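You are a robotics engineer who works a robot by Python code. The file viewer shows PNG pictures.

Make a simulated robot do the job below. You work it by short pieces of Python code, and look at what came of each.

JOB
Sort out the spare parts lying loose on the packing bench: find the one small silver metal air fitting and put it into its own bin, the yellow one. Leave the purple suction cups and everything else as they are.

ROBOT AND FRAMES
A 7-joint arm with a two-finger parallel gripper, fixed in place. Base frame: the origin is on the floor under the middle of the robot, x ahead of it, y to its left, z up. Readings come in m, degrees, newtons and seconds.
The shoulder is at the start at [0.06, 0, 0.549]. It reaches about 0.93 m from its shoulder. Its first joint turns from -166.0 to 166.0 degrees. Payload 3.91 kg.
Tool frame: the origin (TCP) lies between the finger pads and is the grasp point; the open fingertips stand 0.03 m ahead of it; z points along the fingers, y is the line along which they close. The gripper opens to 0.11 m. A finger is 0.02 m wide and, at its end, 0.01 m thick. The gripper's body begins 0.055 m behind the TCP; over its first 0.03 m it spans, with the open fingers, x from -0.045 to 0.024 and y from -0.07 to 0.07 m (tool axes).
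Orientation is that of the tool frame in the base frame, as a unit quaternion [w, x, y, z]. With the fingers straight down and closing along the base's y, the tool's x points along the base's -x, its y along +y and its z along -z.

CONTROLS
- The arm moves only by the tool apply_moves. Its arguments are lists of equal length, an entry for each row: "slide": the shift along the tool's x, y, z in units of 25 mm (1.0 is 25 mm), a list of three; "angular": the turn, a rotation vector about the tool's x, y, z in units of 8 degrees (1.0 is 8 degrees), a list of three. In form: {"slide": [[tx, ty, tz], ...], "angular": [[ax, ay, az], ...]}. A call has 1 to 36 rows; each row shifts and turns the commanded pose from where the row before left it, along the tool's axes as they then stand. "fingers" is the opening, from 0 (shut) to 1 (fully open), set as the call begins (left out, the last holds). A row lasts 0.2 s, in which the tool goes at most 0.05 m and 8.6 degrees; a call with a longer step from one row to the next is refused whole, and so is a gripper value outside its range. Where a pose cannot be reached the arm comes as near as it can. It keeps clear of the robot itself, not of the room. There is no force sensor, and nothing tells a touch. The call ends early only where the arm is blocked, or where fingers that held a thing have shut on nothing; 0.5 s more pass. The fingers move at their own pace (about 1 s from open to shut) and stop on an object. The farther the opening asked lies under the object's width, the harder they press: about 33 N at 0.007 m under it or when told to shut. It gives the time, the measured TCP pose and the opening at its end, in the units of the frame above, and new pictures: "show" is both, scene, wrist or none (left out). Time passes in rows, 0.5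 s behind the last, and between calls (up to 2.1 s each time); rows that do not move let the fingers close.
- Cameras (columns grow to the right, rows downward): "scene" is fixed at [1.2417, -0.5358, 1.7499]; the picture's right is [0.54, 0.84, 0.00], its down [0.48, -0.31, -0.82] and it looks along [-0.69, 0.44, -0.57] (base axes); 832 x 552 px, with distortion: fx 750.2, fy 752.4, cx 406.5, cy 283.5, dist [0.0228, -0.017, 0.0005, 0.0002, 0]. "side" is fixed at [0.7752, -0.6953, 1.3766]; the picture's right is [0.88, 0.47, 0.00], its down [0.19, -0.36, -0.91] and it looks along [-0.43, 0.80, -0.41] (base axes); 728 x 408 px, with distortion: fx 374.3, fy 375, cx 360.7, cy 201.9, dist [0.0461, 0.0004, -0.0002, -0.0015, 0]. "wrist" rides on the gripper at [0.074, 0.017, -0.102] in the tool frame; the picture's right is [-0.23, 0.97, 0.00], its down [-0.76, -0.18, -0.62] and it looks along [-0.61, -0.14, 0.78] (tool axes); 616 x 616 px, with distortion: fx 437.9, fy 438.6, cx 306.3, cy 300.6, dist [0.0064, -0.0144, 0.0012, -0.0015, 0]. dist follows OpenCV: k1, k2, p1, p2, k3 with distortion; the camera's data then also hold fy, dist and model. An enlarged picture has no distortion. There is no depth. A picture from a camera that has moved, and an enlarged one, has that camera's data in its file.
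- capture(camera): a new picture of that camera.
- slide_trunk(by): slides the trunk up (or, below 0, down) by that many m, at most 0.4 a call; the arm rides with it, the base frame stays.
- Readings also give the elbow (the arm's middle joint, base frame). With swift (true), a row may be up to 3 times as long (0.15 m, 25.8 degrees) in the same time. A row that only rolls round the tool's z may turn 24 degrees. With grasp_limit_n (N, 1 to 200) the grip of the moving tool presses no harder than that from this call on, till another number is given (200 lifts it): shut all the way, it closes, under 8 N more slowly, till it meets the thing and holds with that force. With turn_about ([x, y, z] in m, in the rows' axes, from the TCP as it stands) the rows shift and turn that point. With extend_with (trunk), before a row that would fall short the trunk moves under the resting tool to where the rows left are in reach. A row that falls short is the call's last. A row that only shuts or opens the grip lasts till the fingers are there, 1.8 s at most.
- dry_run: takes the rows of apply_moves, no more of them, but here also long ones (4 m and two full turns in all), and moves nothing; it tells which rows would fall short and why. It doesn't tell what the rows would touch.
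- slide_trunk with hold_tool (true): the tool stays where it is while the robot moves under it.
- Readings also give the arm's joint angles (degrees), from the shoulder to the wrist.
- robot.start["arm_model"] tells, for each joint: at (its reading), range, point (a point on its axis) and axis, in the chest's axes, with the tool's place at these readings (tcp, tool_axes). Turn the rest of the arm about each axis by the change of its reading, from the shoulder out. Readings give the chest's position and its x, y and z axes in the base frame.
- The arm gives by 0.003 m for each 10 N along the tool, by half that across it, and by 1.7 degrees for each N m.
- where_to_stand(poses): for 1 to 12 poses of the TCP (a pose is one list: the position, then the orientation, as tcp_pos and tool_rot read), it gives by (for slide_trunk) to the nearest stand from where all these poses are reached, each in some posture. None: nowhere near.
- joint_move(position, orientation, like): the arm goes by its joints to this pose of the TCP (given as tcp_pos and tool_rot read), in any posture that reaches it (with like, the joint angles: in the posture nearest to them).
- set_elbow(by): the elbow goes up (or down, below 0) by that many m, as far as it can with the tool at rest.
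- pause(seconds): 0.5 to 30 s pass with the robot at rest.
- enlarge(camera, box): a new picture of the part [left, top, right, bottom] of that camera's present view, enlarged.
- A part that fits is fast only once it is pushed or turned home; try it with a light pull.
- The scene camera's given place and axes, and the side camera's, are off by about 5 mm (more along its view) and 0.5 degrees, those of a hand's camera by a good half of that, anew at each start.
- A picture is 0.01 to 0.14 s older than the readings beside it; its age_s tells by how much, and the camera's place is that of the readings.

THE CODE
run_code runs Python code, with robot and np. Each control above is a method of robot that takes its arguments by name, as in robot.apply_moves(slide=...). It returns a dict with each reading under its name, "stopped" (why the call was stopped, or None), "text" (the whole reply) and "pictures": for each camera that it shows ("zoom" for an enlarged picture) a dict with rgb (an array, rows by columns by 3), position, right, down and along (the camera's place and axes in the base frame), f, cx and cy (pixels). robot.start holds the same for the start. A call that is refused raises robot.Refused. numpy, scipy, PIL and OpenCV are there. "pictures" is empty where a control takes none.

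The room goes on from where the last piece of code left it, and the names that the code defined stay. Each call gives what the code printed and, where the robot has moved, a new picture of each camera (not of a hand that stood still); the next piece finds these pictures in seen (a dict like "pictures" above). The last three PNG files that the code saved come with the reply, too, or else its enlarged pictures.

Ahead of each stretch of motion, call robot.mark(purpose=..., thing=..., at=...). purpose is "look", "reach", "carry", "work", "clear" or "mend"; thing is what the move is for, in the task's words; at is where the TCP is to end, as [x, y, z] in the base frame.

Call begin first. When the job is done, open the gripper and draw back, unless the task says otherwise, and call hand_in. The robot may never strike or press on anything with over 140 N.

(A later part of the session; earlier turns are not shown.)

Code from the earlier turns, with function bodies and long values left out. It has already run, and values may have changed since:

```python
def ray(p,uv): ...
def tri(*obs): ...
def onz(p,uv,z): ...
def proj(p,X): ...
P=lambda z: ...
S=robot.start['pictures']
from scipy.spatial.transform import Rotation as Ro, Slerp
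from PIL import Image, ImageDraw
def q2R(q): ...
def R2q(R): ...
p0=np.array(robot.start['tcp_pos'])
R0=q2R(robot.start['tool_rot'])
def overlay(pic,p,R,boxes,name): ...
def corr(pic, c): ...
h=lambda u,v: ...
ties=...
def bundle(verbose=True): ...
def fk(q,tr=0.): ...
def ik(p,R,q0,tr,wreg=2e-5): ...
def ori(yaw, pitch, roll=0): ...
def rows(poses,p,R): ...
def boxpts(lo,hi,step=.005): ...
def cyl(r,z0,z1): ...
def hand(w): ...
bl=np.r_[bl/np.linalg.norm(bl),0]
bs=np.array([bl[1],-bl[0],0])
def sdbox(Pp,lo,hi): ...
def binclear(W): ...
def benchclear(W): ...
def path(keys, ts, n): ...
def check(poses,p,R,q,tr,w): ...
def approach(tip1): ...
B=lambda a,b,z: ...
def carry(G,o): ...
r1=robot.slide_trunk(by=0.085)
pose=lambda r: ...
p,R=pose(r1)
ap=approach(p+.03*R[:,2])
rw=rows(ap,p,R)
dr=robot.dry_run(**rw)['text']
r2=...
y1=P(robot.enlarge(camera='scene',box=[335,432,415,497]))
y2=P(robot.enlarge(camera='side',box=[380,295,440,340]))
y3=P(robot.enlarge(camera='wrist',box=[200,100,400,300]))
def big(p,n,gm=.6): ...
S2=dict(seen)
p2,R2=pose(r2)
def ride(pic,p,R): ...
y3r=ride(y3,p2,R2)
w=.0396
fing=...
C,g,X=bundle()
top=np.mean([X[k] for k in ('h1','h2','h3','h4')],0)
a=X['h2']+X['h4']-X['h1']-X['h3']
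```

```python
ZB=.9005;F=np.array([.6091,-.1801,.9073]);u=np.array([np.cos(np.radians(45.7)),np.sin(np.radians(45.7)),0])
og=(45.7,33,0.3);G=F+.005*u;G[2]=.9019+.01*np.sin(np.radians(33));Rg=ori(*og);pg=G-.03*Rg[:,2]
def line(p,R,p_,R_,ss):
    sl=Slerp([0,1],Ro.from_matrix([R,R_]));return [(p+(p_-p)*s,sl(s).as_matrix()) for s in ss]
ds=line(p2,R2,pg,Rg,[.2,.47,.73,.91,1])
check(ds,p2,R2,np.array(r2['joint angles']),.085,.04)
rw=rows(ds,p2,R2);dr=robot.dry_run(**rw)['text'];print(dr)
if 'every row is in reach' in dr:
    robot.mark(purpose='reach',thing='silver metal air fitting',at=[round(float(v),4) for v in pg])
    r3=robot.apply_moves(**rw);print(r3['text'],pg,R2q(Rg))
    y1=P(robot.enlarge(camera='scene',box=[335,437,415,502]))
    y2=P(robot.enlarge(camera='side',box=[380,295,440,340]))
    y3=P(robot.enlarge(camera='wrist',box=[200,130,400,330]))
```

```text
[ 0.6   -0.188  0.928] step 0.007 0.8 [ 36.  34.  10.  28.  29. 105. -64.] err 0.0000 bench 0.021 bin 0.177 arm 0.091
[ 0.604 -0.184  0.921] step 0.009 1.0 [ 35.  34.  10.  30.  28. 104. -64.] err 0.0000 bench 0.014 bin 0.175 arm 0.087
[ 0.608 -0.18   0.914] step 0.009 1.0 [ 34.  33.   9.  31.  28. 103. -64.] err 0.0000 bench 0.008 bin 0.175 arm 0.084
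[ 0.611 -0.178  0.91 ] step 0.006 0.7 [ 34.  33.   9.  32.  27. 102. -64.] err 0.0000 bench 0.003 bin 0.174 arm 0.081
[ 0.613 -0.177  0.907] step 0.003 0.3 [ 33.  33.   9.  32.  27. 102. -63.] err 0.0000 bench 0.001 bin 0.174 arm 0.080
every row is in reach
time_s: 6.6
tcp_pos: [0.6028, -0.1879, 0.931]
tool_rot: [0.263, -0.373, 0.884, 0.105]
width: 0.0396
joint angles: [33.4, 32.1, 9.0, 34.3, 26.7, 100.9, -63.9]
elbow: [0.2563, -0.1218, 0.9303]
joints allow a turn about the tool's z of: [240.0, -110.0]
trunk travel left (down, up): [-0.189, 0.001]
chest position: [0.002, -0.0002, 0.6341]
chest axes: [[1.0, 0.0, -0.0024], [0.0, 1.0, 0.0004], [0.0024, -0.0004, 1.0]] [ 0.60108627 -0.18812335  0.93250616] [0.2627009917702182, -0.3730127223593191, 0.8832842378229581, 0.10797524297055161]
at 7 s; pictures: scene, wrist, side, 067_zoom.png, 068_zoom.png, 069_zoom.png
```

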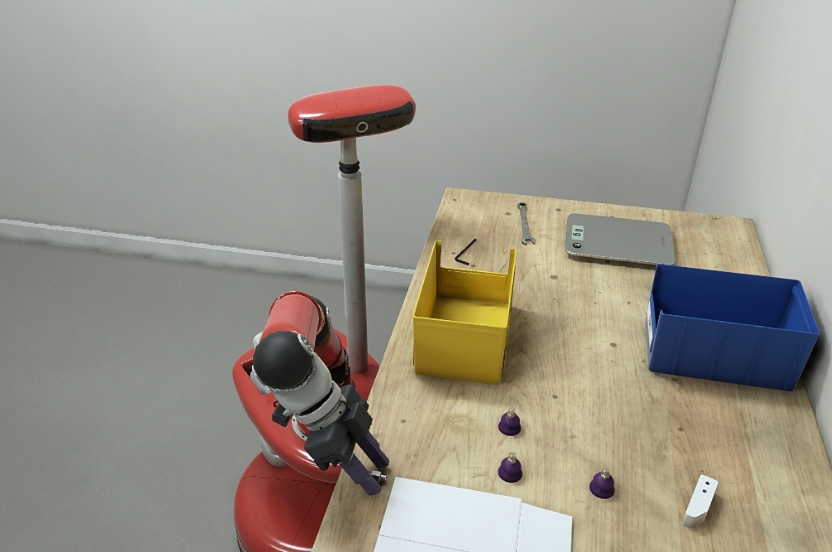

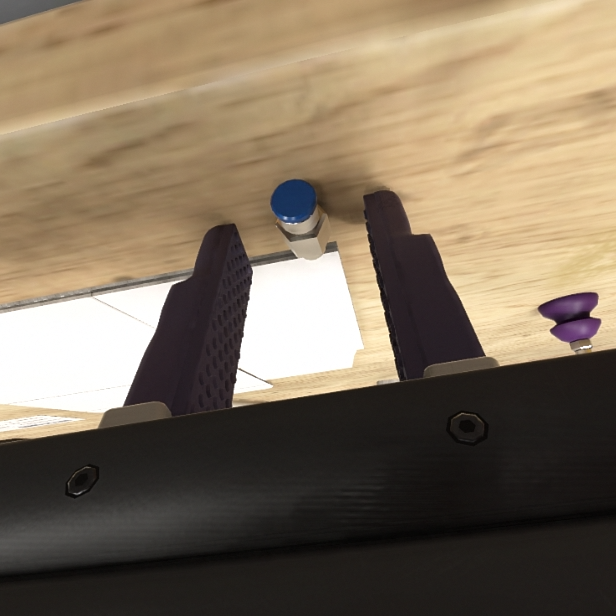

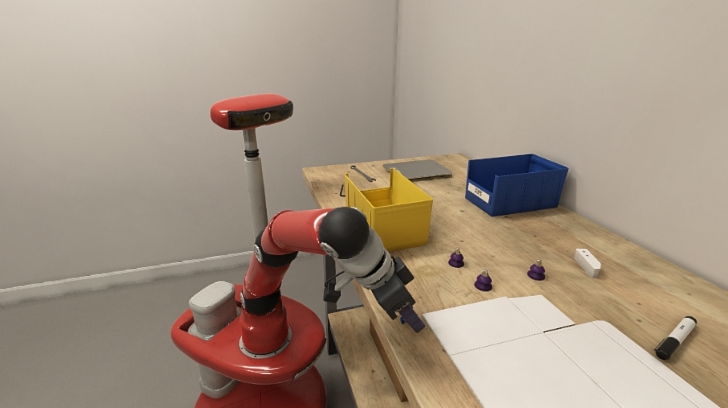

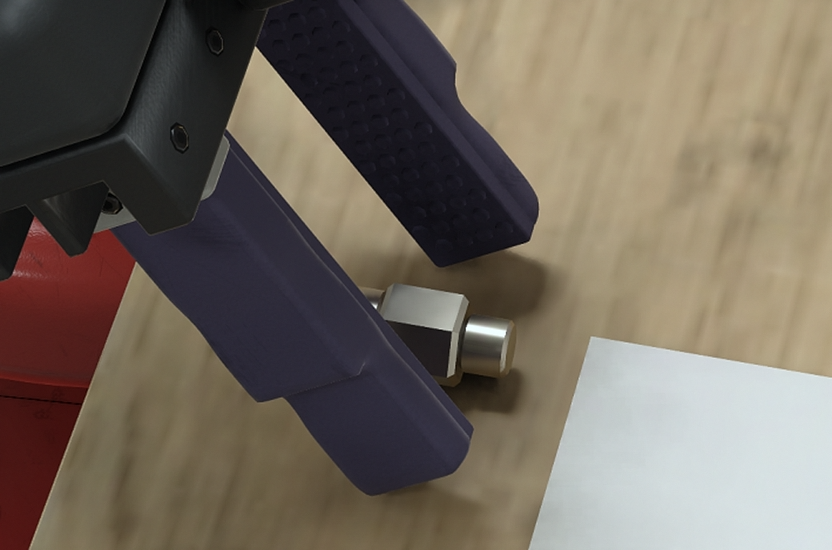

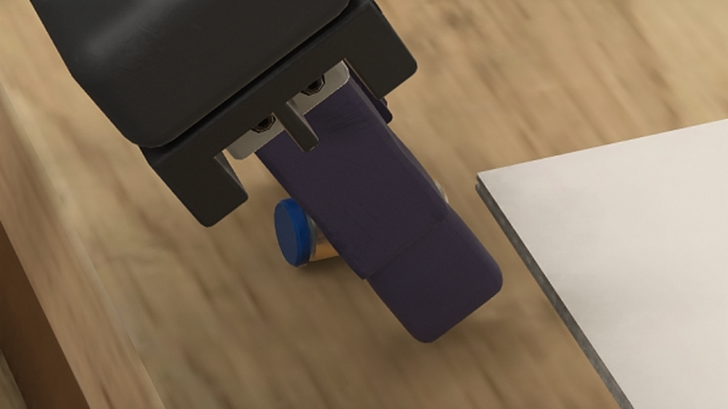

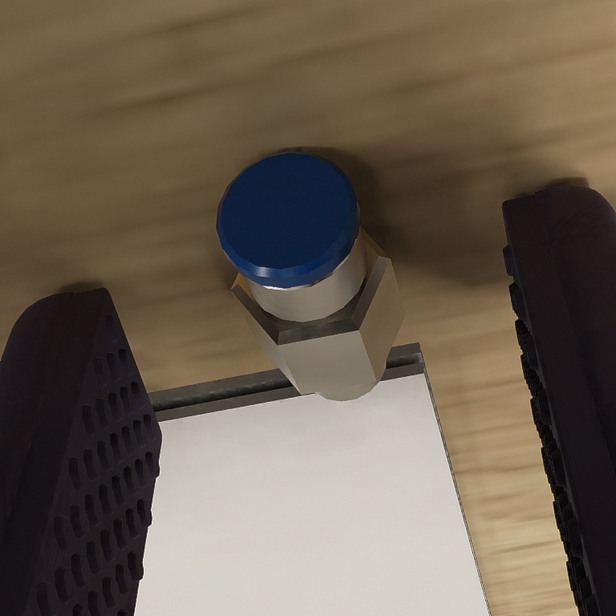

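```python
r4=robot.apply_moves(slide=[[0,0,0]],angular=[[0,0,0]],fingers=0,grasp_limit_n=18);print(r4['text'])
y1=P(robot.enlarge(camera='scene',box=[335,437,415,502]))
y2=P(robot.enlarge(camera='side',box=[380,295,440,340]))
y3=P(robot.enlarge(camera='wrist',box=[200,130,400,330]))
```

```text
time_s: 8.4
tcp_pos: [0.6013, -0.1883, 0.9317]
tool_rot: [0.262, -0.374, 0.884, 0.105]
width: 0.015
joint angles: [33.4, 31.9, 9.0, 34.6, 26.6, 100.8, -64.0]
elbow: [0.2523, -0.1238, 0.932]
joints allow a turn about the tool's z of: [240.0, -110.0]
trunk travel left (down, up): [-0.189, 0.001]
chest position: [0.0019, -0.0001, 0.6341]
chest axes: [[1.0, 0.0, -0.0023], [0.0, 1.0, 0.0004], [0.0023, -0.0004, 1.0]]
at 8 s; pictures: scene, wrist, side, 072_zoom.png, 073_zoom.png, 074_zoom.png
```

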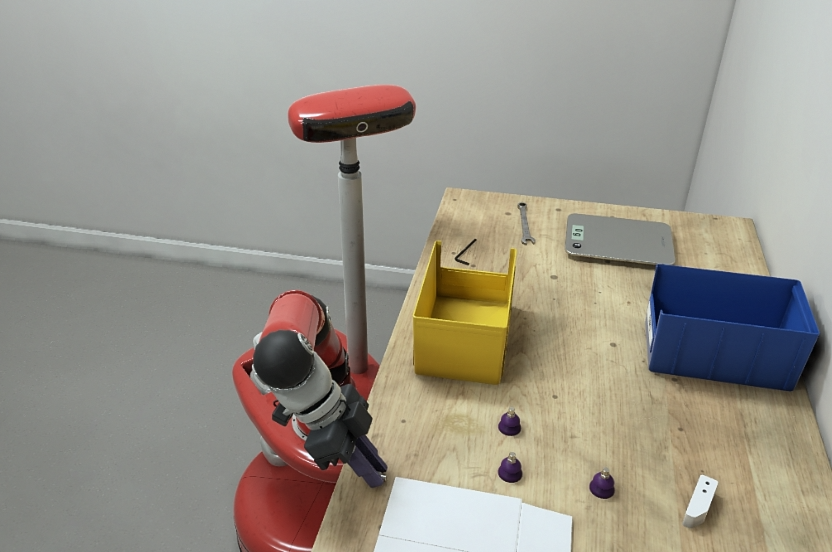

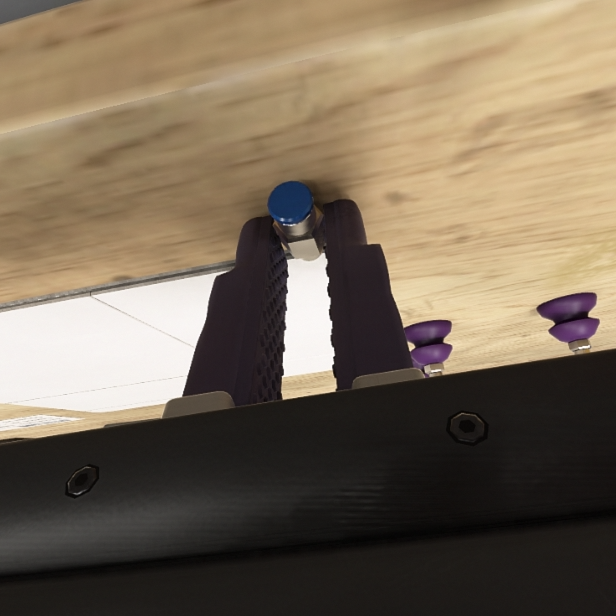

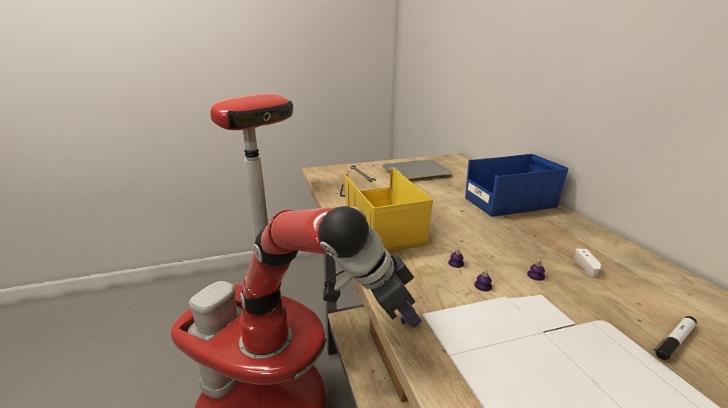

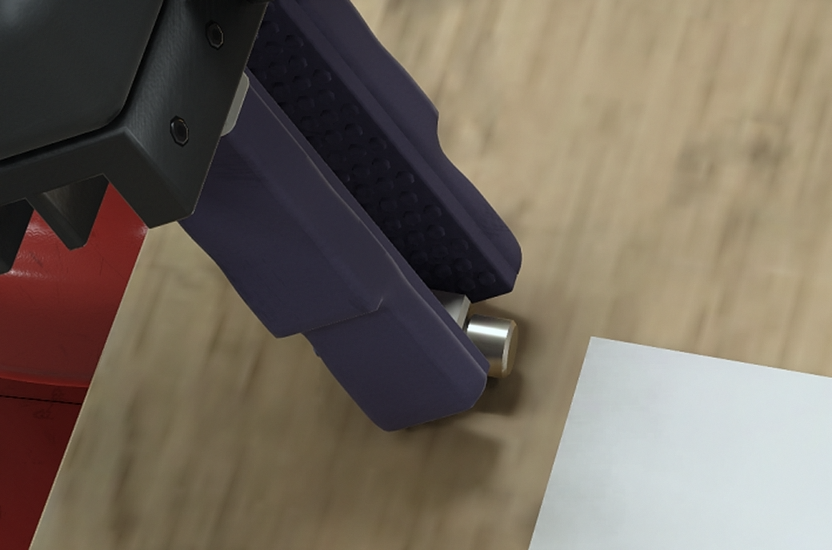

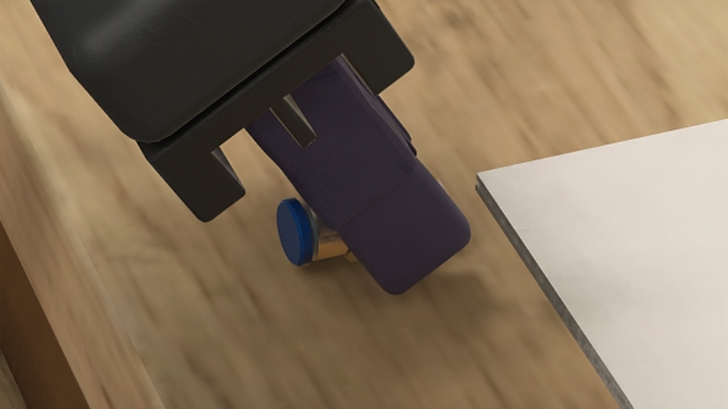

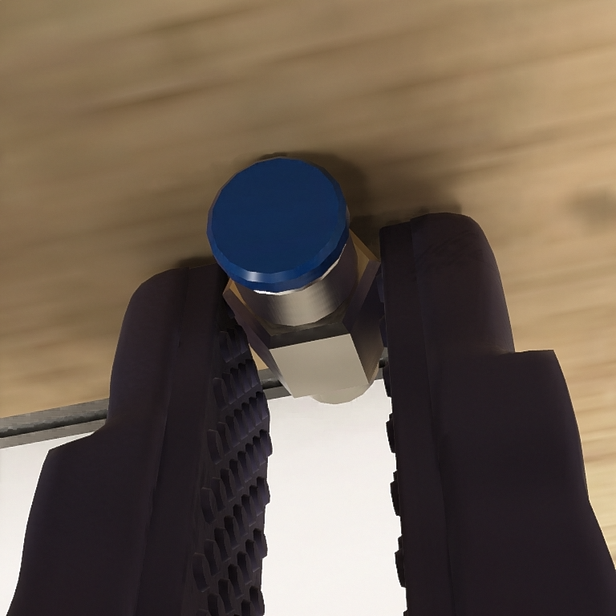

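```python
bc=np.mean([X[k] for k in ('bNL','bNR','bFL','bFR')],0)
p4,R4=pose(r4);G4=p4+.03*R4[:,2]
ca=path([[*G4,*og],[*(G4-.010*u+.004*bl+[0,0,.03]),46,37,6],[.54,-.10,1.033,46.3,41,10],[.475,0.0,1.07,46.6,37,7],[*B(0,-.005,1.05),46.6,27,3]],[0,.2,.47,.68,1],20)
q=check(ca,p4,R4,np.array(r4['joint angles']),.085,.016)
rw=rows(ca,p4,R4);dr=robot.dry_run(**rw)['text'];print(dr)
if 'every row is in reach' in dr:
    robot.mark(purpose='carry',thing='silver metal air fitting',at=[round(float(v),4) for v in ca[-1][0]])
    r5=robot.apply_moves(**rw);print(r5['text'],ca[-1][0],R2q(ca[-1][1]))
    y1=P(robot.enlarge(camera='scene',box=[330,150,570,390]))
    y2=P(robot.enlarge(camera='side',box=[280,90,460,260]))
    y3=P(robot.enlarge(camera='wrist',box=[200,130,400,330]))
```

```text
[ 0.613 -0.178  0.908] step 0.002 0.9 [ 34.  32.   9.  34.  27. 101. -64.] err 0.0000 bench 0.002 bin 0.173 arm 0.083
[ 0.612 -0.18   0.911] step 0.003 1.2 [ 34.  31.   9.  35.  27. 100. -65.] err 0.0000 bench 0.005 bin 0.173 arm 0.087
[ 0.61  -0.181  0.917] step 0.006 1.5 [ 35.  30.   9.  36.  28.  98. -66.] err 0.0000 bench 0.009 bin 0.171 arm 0.092
[ 0.608 -0.181  0.924] step 0.008 1.6 [ 36.  29.  10.  37.  29.  97. -67.] err 0.0000 bench 0.016 bin 0.169 arm 0.098
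[ 0.604 -0.181  0.934] step 0.011 1.5 [ 36.  28.  10.  38.  29.  97. -68.] err 0.0000 bench 0.026 bin 0.166 arm 0.102
[ 0.597 -0.178  0.949] step 0.016 1.5 [ 37.  27.  10.  38.  30.  97. -68.] err 0.0000 bench 0.040 bin 0.159 arm 0.106
[ 0.585 -0.163  0.971] step 0.029 1.7 [ 37.  24.  11.  39.  31.  97. -67.] err 0.0000 bench 0.062 bin 0.140 arm 0.109
[ 0.569 -0.14   0.998] step 0.039 1.6 [ 37.  21.  11.  40.  32.  97. -66.] err 0.0000 bench 0.088 bin 0.119 arm 0.112
[ 0.55  -0.114  1.023] step 0.041 1.0 [ 36.  17.  12.  41.  33.  98. -64.] err 0.0000 bench 0.113 bin 0.103 arm 0.114
[ 0.531 -0.088  1.04 ] step 0.037 0.1 [ 35.  14.  12.  42.  32.  99. -61.] err 0.0000 bench 0.130 bin 0.086 arm 0.115
[ 0.509 -0.056  1.056] step 0.042 1.4 [ 33.  11.  13.  42.  31. 101. -57.] err 0.0000 bench 0.146 bin 0.056 arm 0.114
[ 0.488 -0.022  1.067] step 0.041 2.0 [ 30.   8.  14.  42.  29. 103. -52.] err 0.0000 bench 0.158 bin 0.035 arm 0.113
[0.472 0.006 1.07 ] step 0.033 1.8 [ 28.   6.  15.  43.  27. 104. -48.] err 0.0000 bench 0.161 bin 0.037 arm 0.114
[0.459 0.03  1.07 ] step 0.027 1.7 [ 25.   4.  17.  45.  25. 104. -45.] err 0.0000 bench 0.162 bin 0.040 arm 0.114
[0.448 0.052 1.069] step 0.024 1.8 [ 23.   3.  19.  46.  22. 105. -42.] err 0.0000 bench 0.161 bin 0.046 arm 0.114
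[0.439 0.071 1.066] step 0.021 1.7 [ 21.   2.  20.  46.  20. 105. -39.] err 0.0000 bench 0.159 bin 0.054 arm 0.111
[0.432 0.087 1.063] step 0.018 1.6 [ 19.   2.  22.  47.  18. 106. -36.] err 0.0000 bench 0.156 bin 0.057 arm 0.107
[0.427 0.099 1.058] step 0.014 1.5 [ 17.   1.  23.  47.  16. 106. -34.] err 0.0000 bench 0.152 bin 0.060 arm 0.102
[0.424 0.109 1.054] step 0.011 1.2 [ 16.   1.  24.  48.  15. 106. -32.] err 0.0000 bench 0.148 bin 0.062 arm 0.097
[0.422 0.115 1.05 ] step 0.008 0.9 [ 15.   1.  25.  49.  14. 106. -31.] err 0.0000 bench 0.144 bin 0.064 arm 0.094
every row is in reach
time_s: 10.4
tcp_pos: [0.5355, -0.1284, 1.0421]
tool_rot: [0.352, -0.394, 0.847, 0.063]
width: 0.0
joint angles: [36.6, 17.0, 11.8, 41.4, 32.7, 97.4, -64.2]
elbow: [0.1794, -0.08, 0.9841]
joints allow a turn about the tool's z of: [240.0, -110.0]
trunk travel left (down, up): [-0.189, 0.001]
chest position: [0.0005, 0.0009, 0.6339]
chest axes: [[1.0, 0.0, -0.0009], [0.0, 1.0, -0.0005], [0.0009, 0.0005, 1.0]]
stopped in row 9: the held thing left the tool; the commanded pose is now the measured one [0.41125473 0.10647587 1.07669356] [0.22440166525114708, -0.39009727261171434, 0.8903464680997291, 0.06892878408728999]
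at 10 s; pictures: scene, wrist, side, 078_zoom.png, 079_zoom.png, 080_zoom.png
```

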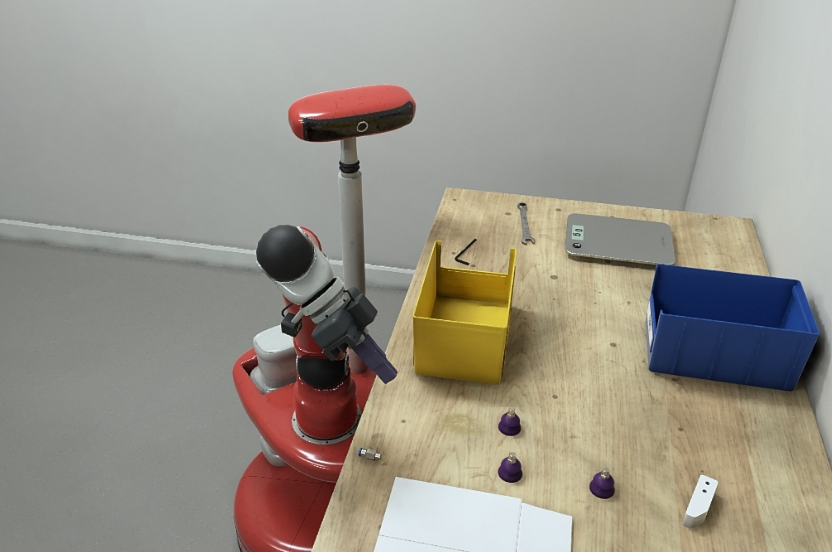

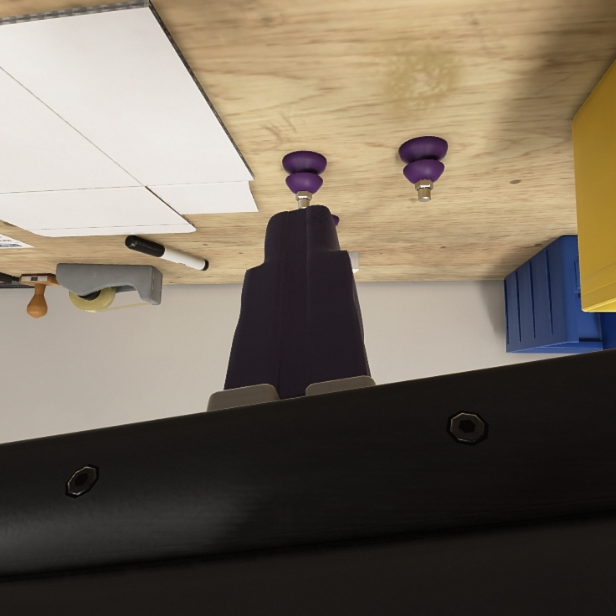

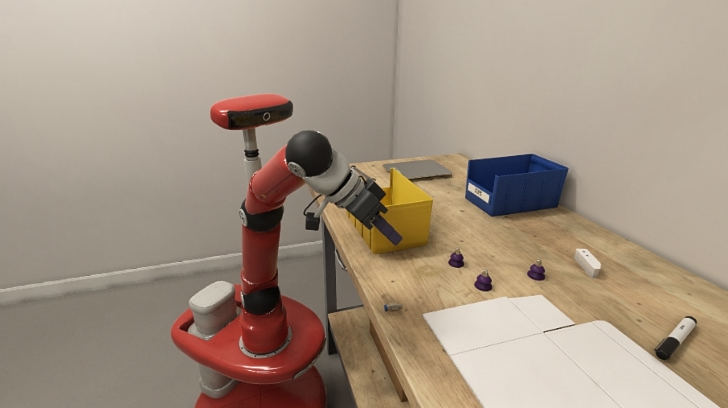

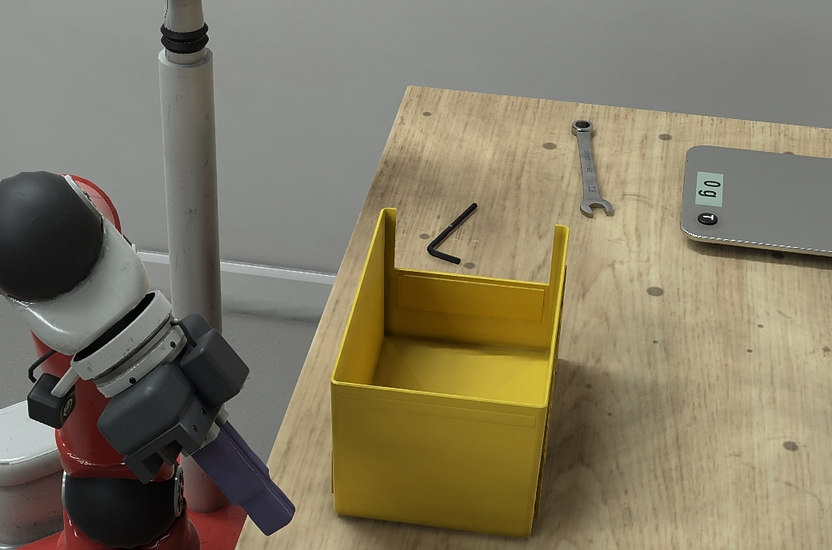

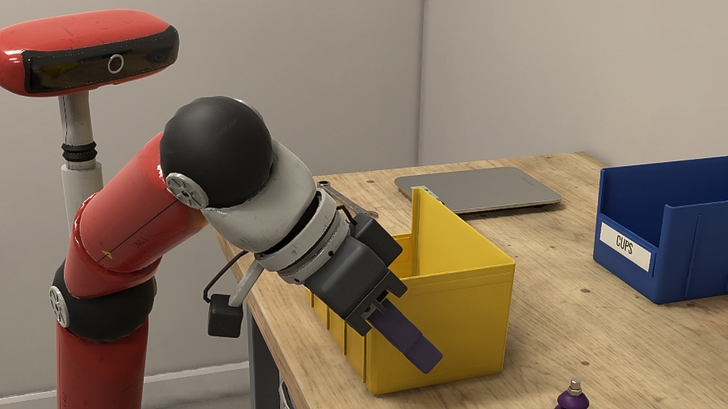

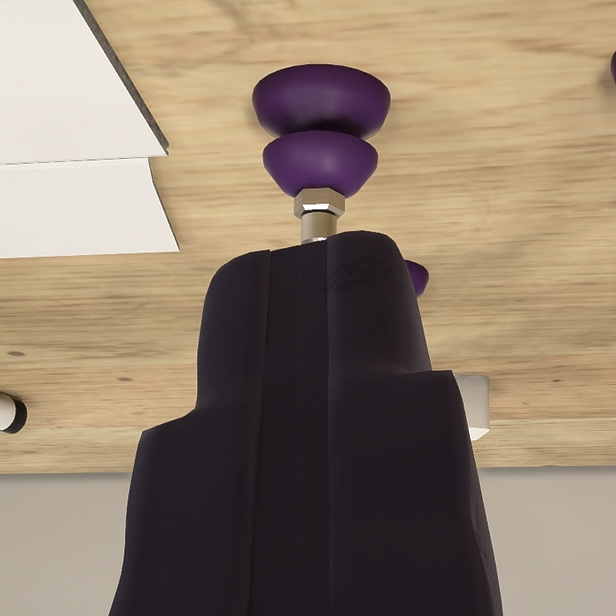

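```python
y1=P(robot.enlarge(camera='scene',box=[330,424,410,484]))
y2=P(robot.enlarge(camera='side',box=[362,285,422,330]))
big(y1,'a.png',.8);big(y2,'b.png',.8)
c=robot.capture(camera='scene');Image.fromarray(c['pictures']['scene']['rgb']).save('c.png')
```

```text
at 10 s; pictures: a.png, b.png, c.png
```

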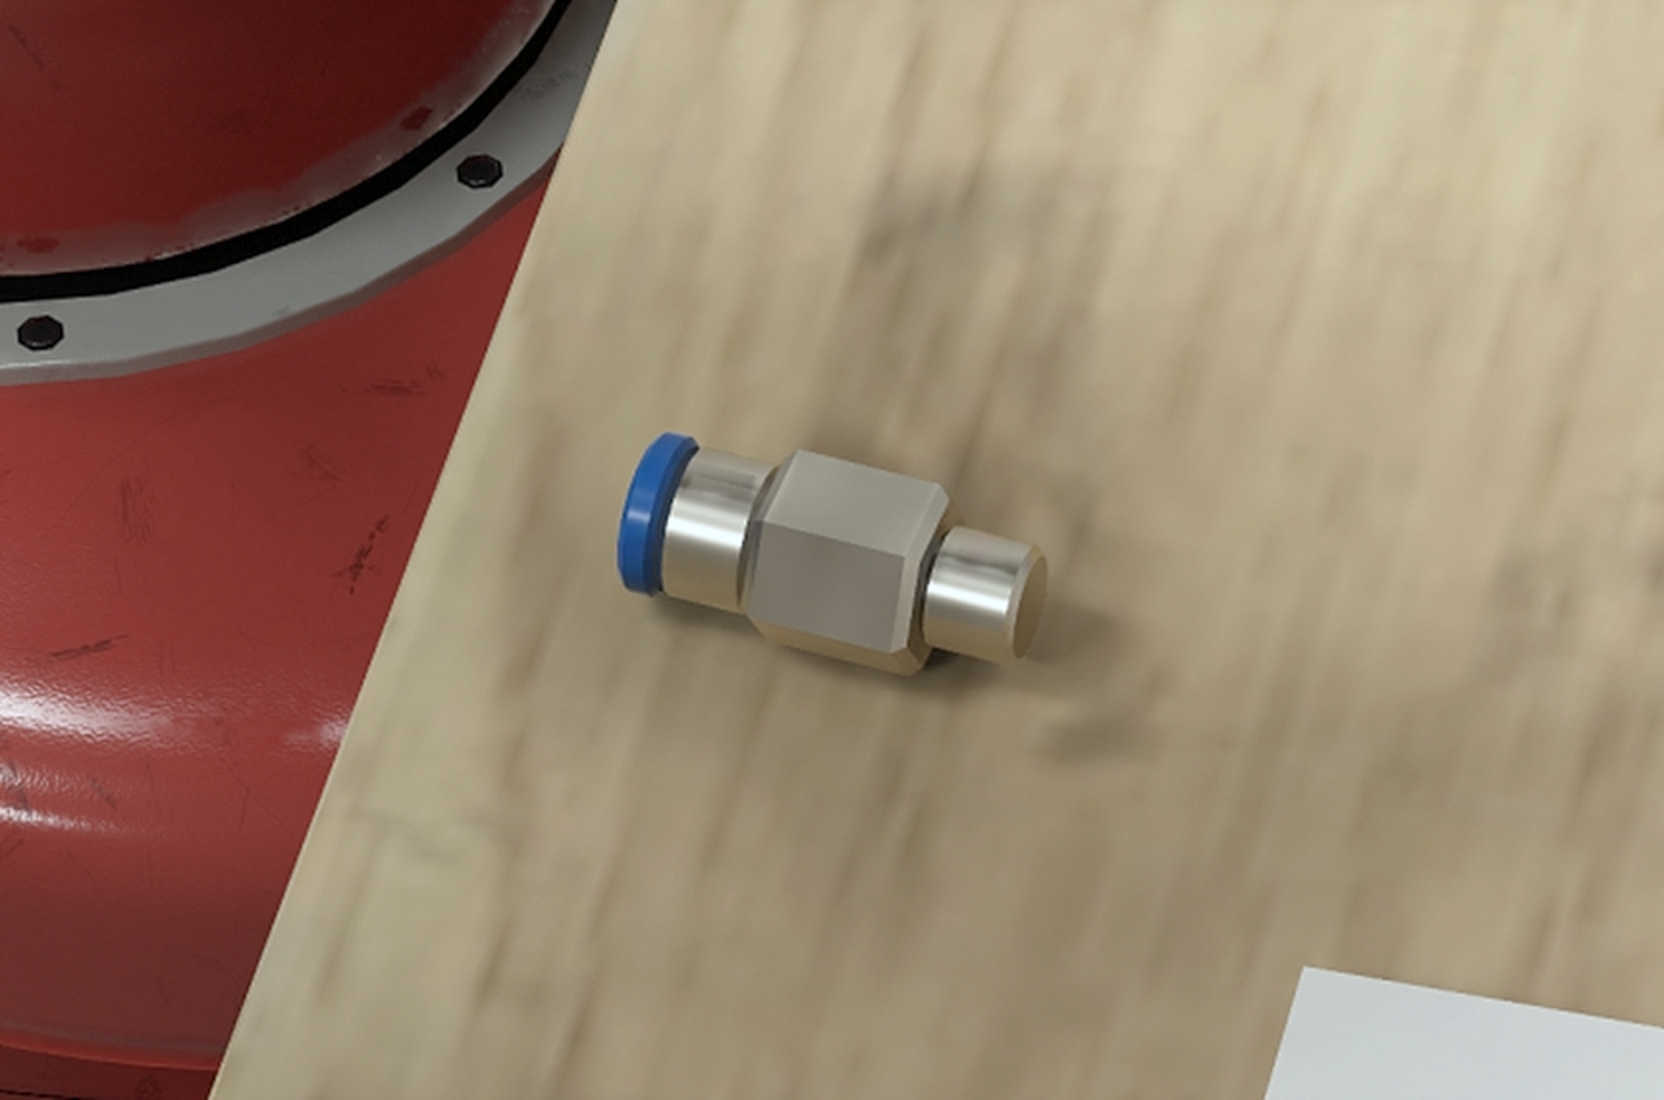

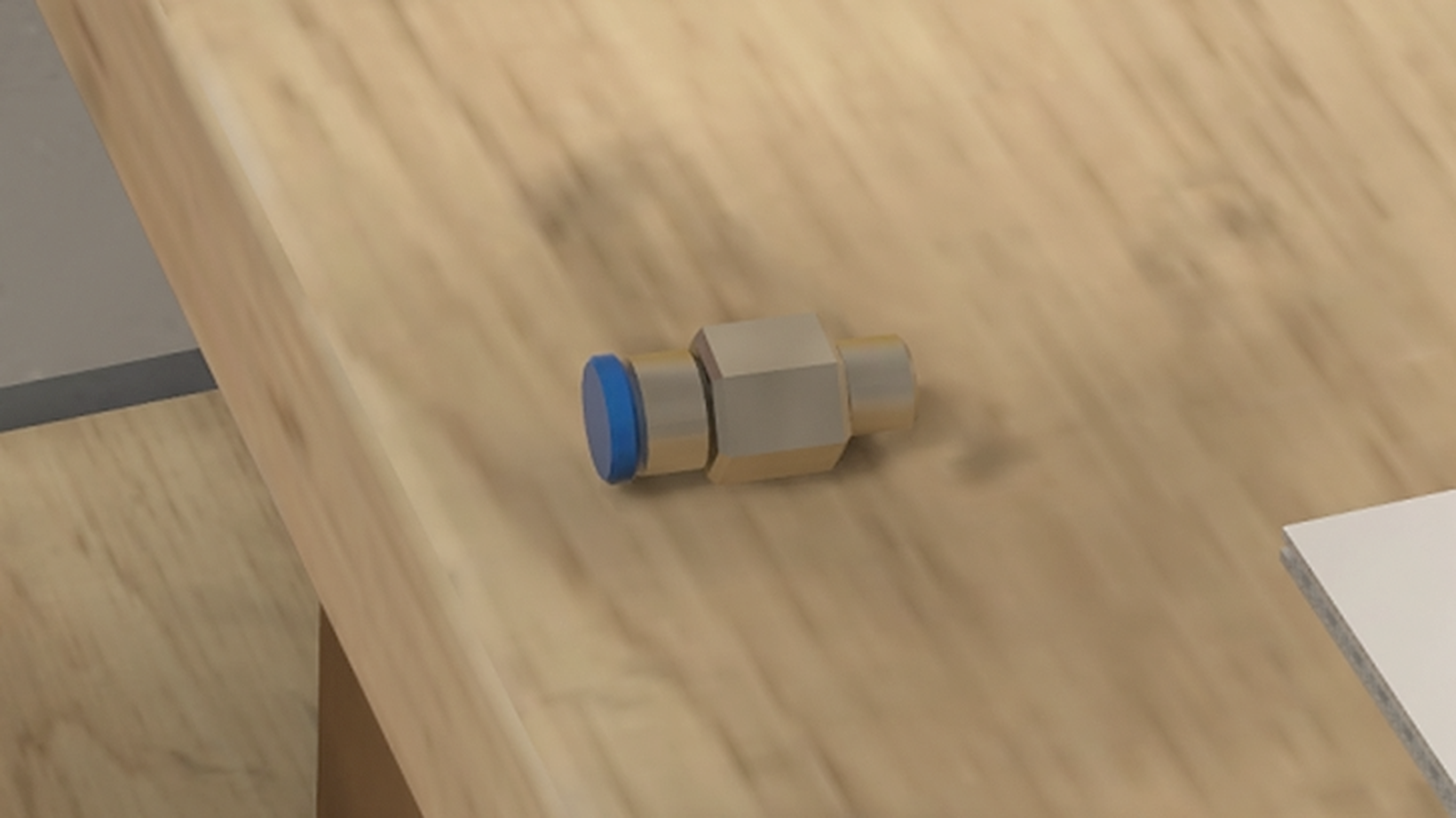

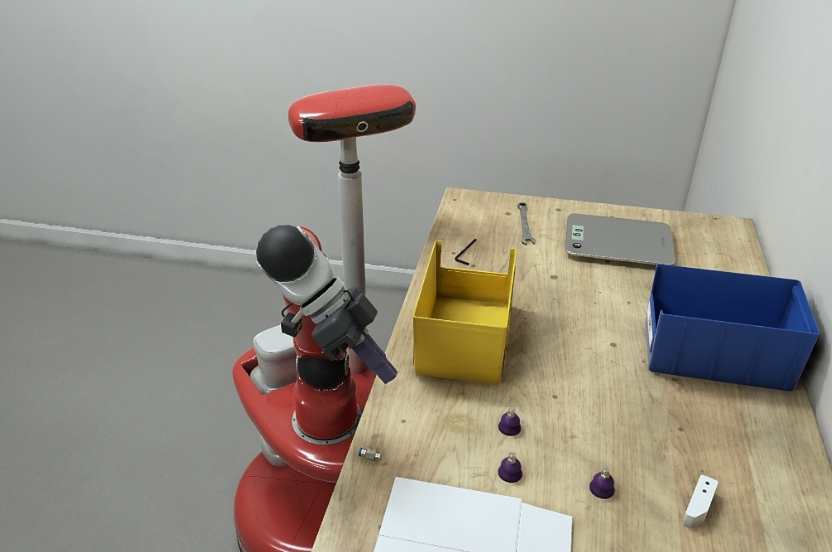

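```python
cs=lambda p:corr(p,C['scene']);cd=lambda p:corr(p,C['side'])
Hs=[]
for a,b in [((798,450),(703,328)),((938,483),(814,313)),((763,520),(722,376)),((903,556),(836,361))]:
    x,e=tri((cs(y1),h(*a)),(cd(y2),h(*b)));print(x,e,onz(cs(y1),h(*a),.9142),onz(cd(y2),h(*b),.9142));Hs.append(x)
Hs=np.array(Hs);a=Hs[1]+Hs[3]-Hs[0]-Hs[2];print(Hs.mean(0),np.degrees(np.arctan2(a[1],a[0])))
Et=onz(cs(y1),h(1031,608),.9074);Eb=onz(cd(y2),h(597,420),.9074);a=Et-Eb;print(Et,Eb,np.linalg.norm(a),np.degrees(np.arctan2(a[1],a[0])),(Et+Eb)/2)
F2=(Et+Eb)/2
p5,R5=pose(r5);q5=np.array(r5['joint angles'])
for pitch in (4,6,8,10,12,14,16):
    R=ori(-50,pitch);out=[]
    for dz in (-.004,.02):
        q,e=ik(F2+[0,0,dz]-.03*R[:,2],R,np.array([15,28,5,35,-5,105,30.]),.086);out+=[q.round(0),round(e,4)]
    print(pitch,*out)
```

```text
[ 0.5628 -0.1658  0.914 ] [0.0, 0.0] [ 0.5629 -0.1659  0.9142] [ 0.5629 -0.166   0.9142]
[ 0.5719 -0.1582  0.914 ] [0.0001, 0.0001] [ 0.572  -0.1582  0.9142] [ 0.572  -0.1585  0.9142]
[ 0.5676 -0.1719  0.914 ] [0.0001, 0.0001] [ 0.5678 -0.172   0.9142] [ 0.5676 -0.172   0.9142]
[ 0.577  -0.1645  0.9142] [0.0001, 0.0001] [ 0.5771 -0.1645  0.9142] [ 0.5769 -0.1644  0.9142]
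[ 0.569825 -0.1651    0.91405 ] 39.03551289874713
[ 0.5819 -0.1557  0.9074] [ 0.5559 -0.1766  0.9074] 0.03335880693310241 38.79392734319004 [ 0.5689  -0.16615  0.9074 ]
4 [ 16.  33.  -4.  28.  -0. 115.  31.] 0.0065 [ 16.  32.  -4.  26.  -0. 115.  31.] 0.0189
6 [ 15.  33.  -4.  27.  -1. 115.  31.] 0.0016 [ 15.  32.  -6.  25.  -0. 115.  30.] 0.014
8 [ 17.  31.   3.  31.  -6. 112.  32.] 0.0 [ 14.  32.  -7.  24.  -0. 115.  30.] 0.0091
10 [ 17.  28.   2.  36.  -7. 108.  33.] 0.0 [ 13.  33.  -8.  23.  -1. 115.  30.] 0.0042
12 [ 16.  26.   2.  40.  -8. 105.  33.] 0.0 [ 16.  32.   2.  24.  -9. 114.  31.] 0.0
14 [ 16.  24.   2.  43.  -9. 101.  33.] 0.0 [ 15.  28.   2.  31. -10. 109.  32.] 0.0
16 [ 15.  22.   2.  47. -10.  98.  34.] 0.0 [ 15.  26.   2.  36. -10. 105.  33.] 0.0
at 10 s; pictures: none, as the robot has not moved
```

```python
v=np.array([np.cos(np.radians(-51)),np.sin(np.radians(-51)),0])
pre2=F2-.008*v+[0,0,.02];Rp=ori(-51,16)
tip5=p5+.03*R5[:,2];n=17
s=np.linspace(0,1,n+1)[1:];s=.45*s+.55*(3*s**2-2*s**3)
sl=Slerp([0,1],Ro.from_matrix([R5,Rp]))
ap2=[]
for k in s:
    R=sl(k).as_matrix();t_=tip5+(pre2-tip5)*np.array([1-(1-k)**1.6,1-(1-k)**1.6,k]);ap2.append((t_-.03*R[:,2],R))
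q=check(ap2,p5,R5,q5,.086,.06)
G2=F2+.002*v;G2[2]=.9036;Rg2=ori(-51,11);pg2=G2-.03*Rg2[:,2]
qg=check([(pg2,Rg2)],*ap2[-1],q,.086,.06)
print(robot.dry_run(**rows(ap2+[(pg2,Rg2)],p5,R5))['text'])
print('keep yaw')
ca=path([[*G2,-51,11,0],[*(G2-.012*v+.004*bs+[0,0,.028]),-51,17,-2],[.525,-.075,1.03,-48,24,-20],[.47,0.01,1.068,-45,18,-28],[*B(0,-.02,1.05),-43.4,12,-22]],[0,.2,.5,.72,1],20)
q=check(ca,pg2,Rg2,qg,.086,.034)
dn=path([[*B(0,-.02,1.05),-43.4,12,-22],[*B(.012,-.022,.98),-43.4,11,-10],[*B(.005,-.022,.909),-43.4,10,-3]],[0,.5,1],12)
q=check(dn,*ca[-1],q,.086,.05)
```

```text
[ 0.552 -0.119  1.017] step 0.003 3.3 [ 36.  16.  11.  44.  32.  96. -62.] err 0.0000 bench 0.104 bin 0.094 arm 0.115
[ 0.553 -0.122  1.013] step 0.004 4.3 [ 35.  15.  10.  46.  30.  94. -59.] err 0.0000 bench 0.101 bin 0.096 arm 0.115
[ 0.554 -0.125  1.008] step 0.005 5.2 [ 34.  14.  10.  48.  28.  92. -54.] err 0.0000 bench 0.097 bin 0.098 arm 0.115
[ 0.555 -0.129  1.003] step 0.006 5.9 [ 33.  12.   9.  50.  26.  90. -49.] err 0.0000 bench 0.093 bin 0.095 arm 0.114
[ 0.556 -0.133  0.997] step 0.006 6.5 [ 32.  12.   8.  51.  22.  88. -43.] err 0.0000 bench 0.088 bin 0.092 arm 0.114
[ 0.557 -0.136  0.991] step 0.006 7.0 [ 30.  11.   7.  53.  19.  87. -36.] err 0.0000 bench 0.083 bin 0.088 arm 0.112
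[ 0.558 -0.14   0.984] step 0.007 7.4 [ 28.  11.   6.  53.  15.  86. -28.] err 0.0000 bench 0.077 bin 0.085 arm 0.107
[ 0.559 -0.144  0.977] step 0.007 7.6 [ 26.  11.   5.  54.  11.  86. -20.] err 0.0000 bench 0.071 bin 0.084 arm 0.099
[ 0.56  -0.147  0.97 ] step 0.007 7.6 [ 23.  12.   5.  53.   7.  87. -12.] err 0.0000 bench 0.064 bin 0.084 arm 0.089
[ 0.561 -0.15   0.963] step 0.007 7.6 [21. 13.  4. 52.  3. 88. -4.] err 0.0000 bench 0.057 bin 0.069 arm 0.079
[ 0.562 -0.153  0.957] step 0.007 7.4 [19. 14.  2. 51. -0. 90.  4.] err 0.0000 bench 0.050 bin 0.054 arm 0.069
[ 0.563 -0.155  0.95 ] step 0.006 7.0 [17. 16.  1. 49. -3. 92. 11.] err 0.0000 bench 0.045 bin 0.041 arm 0.059
[ 0.563 -0.157  0.944] step 0.006 6.5 [15. 17.  0. 47. -5. 95. 17.] err 0.0000 bench 0.039 bin 0.035 arm 0.049
[ 0.563 -0.158  0.939] step 0.005 5.9 [14. 19. -1. 45. -6. 97. 22.] err 0.0000 bench 0.034 bin 0.037 arm 0.040
[ 0.564 -0.159  0.934] step 0.005 5.2 [ 13.  21.  -2.  42.  -7. 100.  27.] err 0.0000 bench 0.030 bin 0.038 arm 0.032
[ 0.564 -0.16   0.93 ] step 0.004 4.3 [ 12.  23.  -3.  40.  -8. 102.  31.] err 0.0000 bench 0.027 bin 0.039 arm 0.025
[ 0.564 -0.16   0.927] step 0.003 3.3 [ 12.  24.  -3.  39.  -8. 104.  33.] err 0.0000 bench 0.024 bin 0.041 arm 0.020
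[ 0.57  -0.168  0.904] step 0.026 5.0 [ 15.  27.  -2.  37.  -5. 107.  33.] err 0.0000 bench 0.001 bin 0.059 arm 0.020
every row is in reach
keep yaw
[ 0.57  -0.167  0.905] step 0.002 0.7 [ 14.  27.  -2.  37.  -6. 106.  33.] err 0.0000 bench 0.003 bin 0.058 arm 0.020
[ 0.57  -0.167  0.908] step 0.003 1.0 [ 14.  26.  -3.  38.  -6. 105.  33.] err 0.0000 bench 0.006 bin 0.055 arm 0.020
[ 0.569 -0.165  0.913] step 0.006 1.2 [ 13.  25.  -3.  39.  -7. 104.  33.] err 0.0000 bench 0.010 bin 0.050 arm 0.020
[ 0.568 -0.161  0.92 ] step 0.008 1.5 [ 13.  24.  -3.  40.  -7. 103.  34.] err 0.0000 bench 0.017 bin 0.044 arm 0.021
[ 0.566 -0.157  0.93 ] step 0.011 1.6 [ 12.  23.  -3.  41.  -8. 102.  34.] err 0.0000 bench 0.025 bin 0.038 arm 0.024
[ 0.563 -0.149  0.943] step 0.015 2.2 [ 11.  21.  -3.  41.  -8. 101.  35.] err 0.0000 bench 0.037 bin 0.032 arm 0.030
[ 0.556 -0.136  0.963] step 0.025 3.9 [ 11.  18.  -2.  42.  -7. 100.  37.] err 0.0000 bench 0.055 bin 0.033 arm 0.044
[ 0.548 -0.118  0.987] step 0.031 4.9 [10. 15. -1. 44. -5. 98. 39.] err 0.0000 bench 0.077 bin 0.039 arm 0.060
[ 0.537 -0.097  1.011] step 0.033 5.0 [10. 11. -1. 45. -3. 96. 41.] err 0.0000 bench 0.099 bin 0.057 arm 0.075
[ 0.525 -0.075  1.03 ] step 0.031 3.9 [ 9.  8.  0. 46. -1. 95. 43.] err 0.0000 bench 0.116 bin 0.073 arm 0.087
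[ 0.51  -0.051  1.045] step 0.031 3.5 [ 8.  6.  1. 46.  2. 96. 45.] err 0.0000 bench 0.130 bin 0.054 arm 0.097
[ 0.491 -0.025  1.059] step 0.034 4.0 [ 8.  4.  2. 46.  5. 97. 47.] err 0.0000 bench 0.143 bin 0.031 arm 0.106
[0.475 0.    1.067] step 0.030 3.2 [ 7.  3.  3. 46.  7. 99. 49.] err 0.0000 bench 0.151 bin 0.025 arm 0.110
[0.464 0.022 1.068] step 0.024 1.8 [  5.   2.   4.  46.   7. 100.  51.] err 0.0000 bench 0.152 bin 0.028 arm 0.110
[0.455 0.042 1.067] step 0.021 1.6 [  3.   1.   6.  47.   6. 101.  54.] err 0.0000 bench 0.151 bin 0.031 arm 0.108
[0.447 0.06  1.066] step 0.019 1.5 [  2.   1.   8.  47.   5. 102.  56.] err 0.0000 bench 0.150 bin 0.035 arm 0.104
[0.441 0.075 1.063] step 0.016 1.5 [ -0.   1.   9.  47.   4. 104.  58.] err 0.0000 bench 0.148 bin 0.038 arm 0.099
[0.437 0.088 1.058] step 0.014 1.6 [ -2.   1.  10.  46.   2. 105.  59.] err 0.0000 bench 0.144 bin 0.042 arm 0.094
[0.434 0.098 1.054] step 0.011 1.5 [ -3.   2.  11.  46.   1. 106.  61.] err 0.0000 bench 0.140 bin 0.045 arm 0.088
[0.433 0.105 1.05 ] step 0.008 1.2 [ -4.   2.  12.  46.  -0. 106.  62.] err 0.0000 bench 0.137 bin 0.046 arm 0.084
[0.434 0.106 1.044] step 0.006 1.2 [ -4.   3.  13.  47.  -1. 107.  62.] err 0.0000 bench 0.129 bin 0.036 arm 0.080
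[0.436 0.108 1.035] step 0.009 1.8 [ -5.   3.  13.  48.  -2. 107.  62.] err 0.0000 bench 0.121 bin 0.033 arm 0.073
[0.438 0.109 1.024] step 0.012 2.2 [ -5.   3.  13.  50.  -3. 107.  62.] err 0.0000 bench 0.111 bin 0.030 arm 0.066
[0.44  0.111 1.01 ] step 0.014 2.4 [ -6.   3.  14.  52.  -5. 107.  62.] err 0.0000 bench 0.099 bin 0.026 arm 0.058
[0.442 0.112 0.995] step 0.015 2.3 [ -6.   3.  14.  55.  -6. 106.  62.] err 0.0000 bench 0.085 bin 0.024 arm 0.049
[0.442 0.112 0.98 ] step 0.015 2.1 [ -7.   3.  14.  58.  -7. 105.  62.] err 0.0000 bench 0.071 bin 0.021 arm 0.041
[0.442 0.112 0.965] step 0.015 1.9 [ -7.   3.  14.  61.  -7. 104.  62.] err 0.0000 bench 0.057 bin 0.017 arm 0.034
[0.442 0.112 0.95 ] step 0.015 1.7 [ -7.   2.  14.  64.  -7. 103.  62.] err 0.0000 bench 0.043 bin 0.015 arm 0.026
[0.441 0.111 0.936] step 0.014 1.4 [ -7.   2.  14.  67.  -8. 102.  63.] err 0.0000 bench 0.030 bin 0.012 arm 0.019
[0.44  0.109 0.924] step 0.012 1.0 [ -7.   1.  14.  70.  -8. 101.  62.] err 0.0000 bench 0.019 bin 0.012 arm 0.013
[0.438 0.108 0.915] step 0.009 0.7 [ -7.   1.  14.  72.  -8. 100.  62.] err 0.0000 bench 0.011 bin 0.013 arm 0.008
[0.437 0.107 0.909] step 0.006 0.4 [-7.  0. 14. 74. -8. 99. 62.] err 0.0000 bench 0.005 bin 0.013 arm 0.005
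at 10 s; pictures: scene, wrist, side
```

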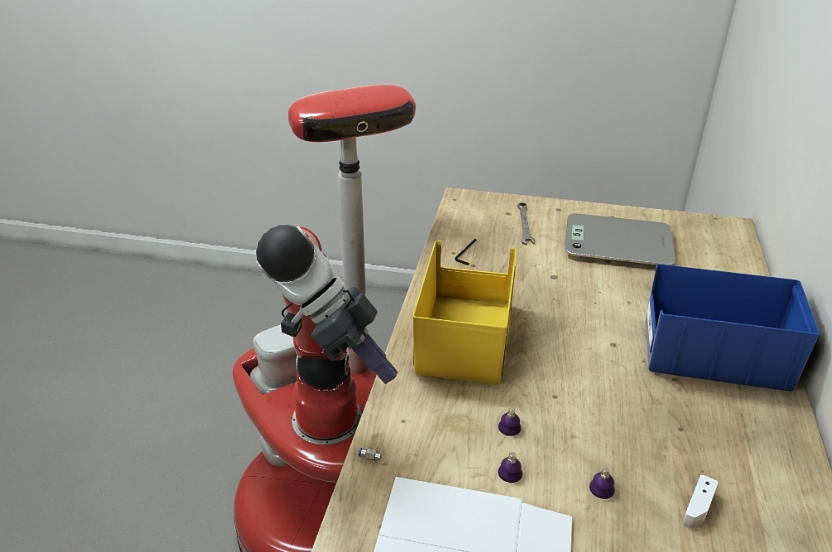

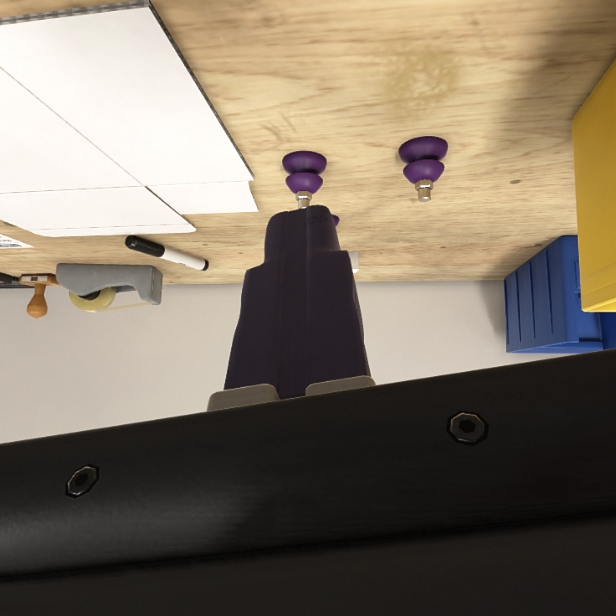

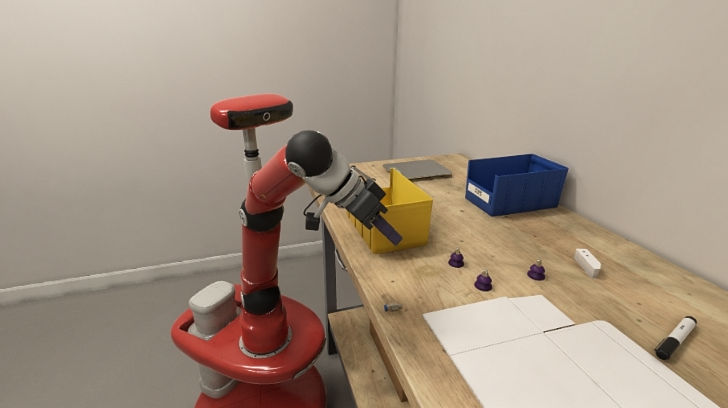

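```python
rw=rows(ap2,p5,R5)
robot.mark(purpose='mend',thing='silver metal air fitting',at=[round(float(x),4) for x in ap2[-1][0]])
r6=robot.apply_moves(**rw,fingers=.056/.11);print(r6['text'],ap2[-1][0],R2q(ap2[-1][1]))
y1=P(robot.enlarge(camera='scene',box=[325,410,415,480]))
y2=P(robot.enlarge(camera='side',box=[357,270,427,325]))
y3=P(robot.enlarge(camera='wrist',box=[170,60,430,320]))
big(y1,'a.png',.7);big(y2,'b.png',.7);big(y3,'c.png',.8)
```

```text
time_s: 14.8
tcp_pos: [0.5599, -0.1562, 0.9573]
tool_rot: [0.128, 0.426, 0.894, -0.058]
width: 0.0557
joint angles: [12.1, 23.7, -3.4, 38.6, -7.9, 104.0, 33.0]
elbow: [0.2397, -0.0418, 0.9594]
joints allow a turn about the tool's z of: [140.0, -210.0]
trunk travel left (down, up): [-0.189, 0.001]
chest position: [0.001, 0.0002, 0.6337]
chest axes: [[1.0, 0.0, -0.0022], [0.0, 1.0, -0.0004], [0.0022, 0.0004, 1.0]] [ 0.55866151 -0.15350652  0.95623785] [0.12561559290389254, 0.4263213924081658, 0.8938013864076975, -0.059915564340529366]
at 15 s; pictures: scene, wrist, side, a.png, b.png, c.png
```

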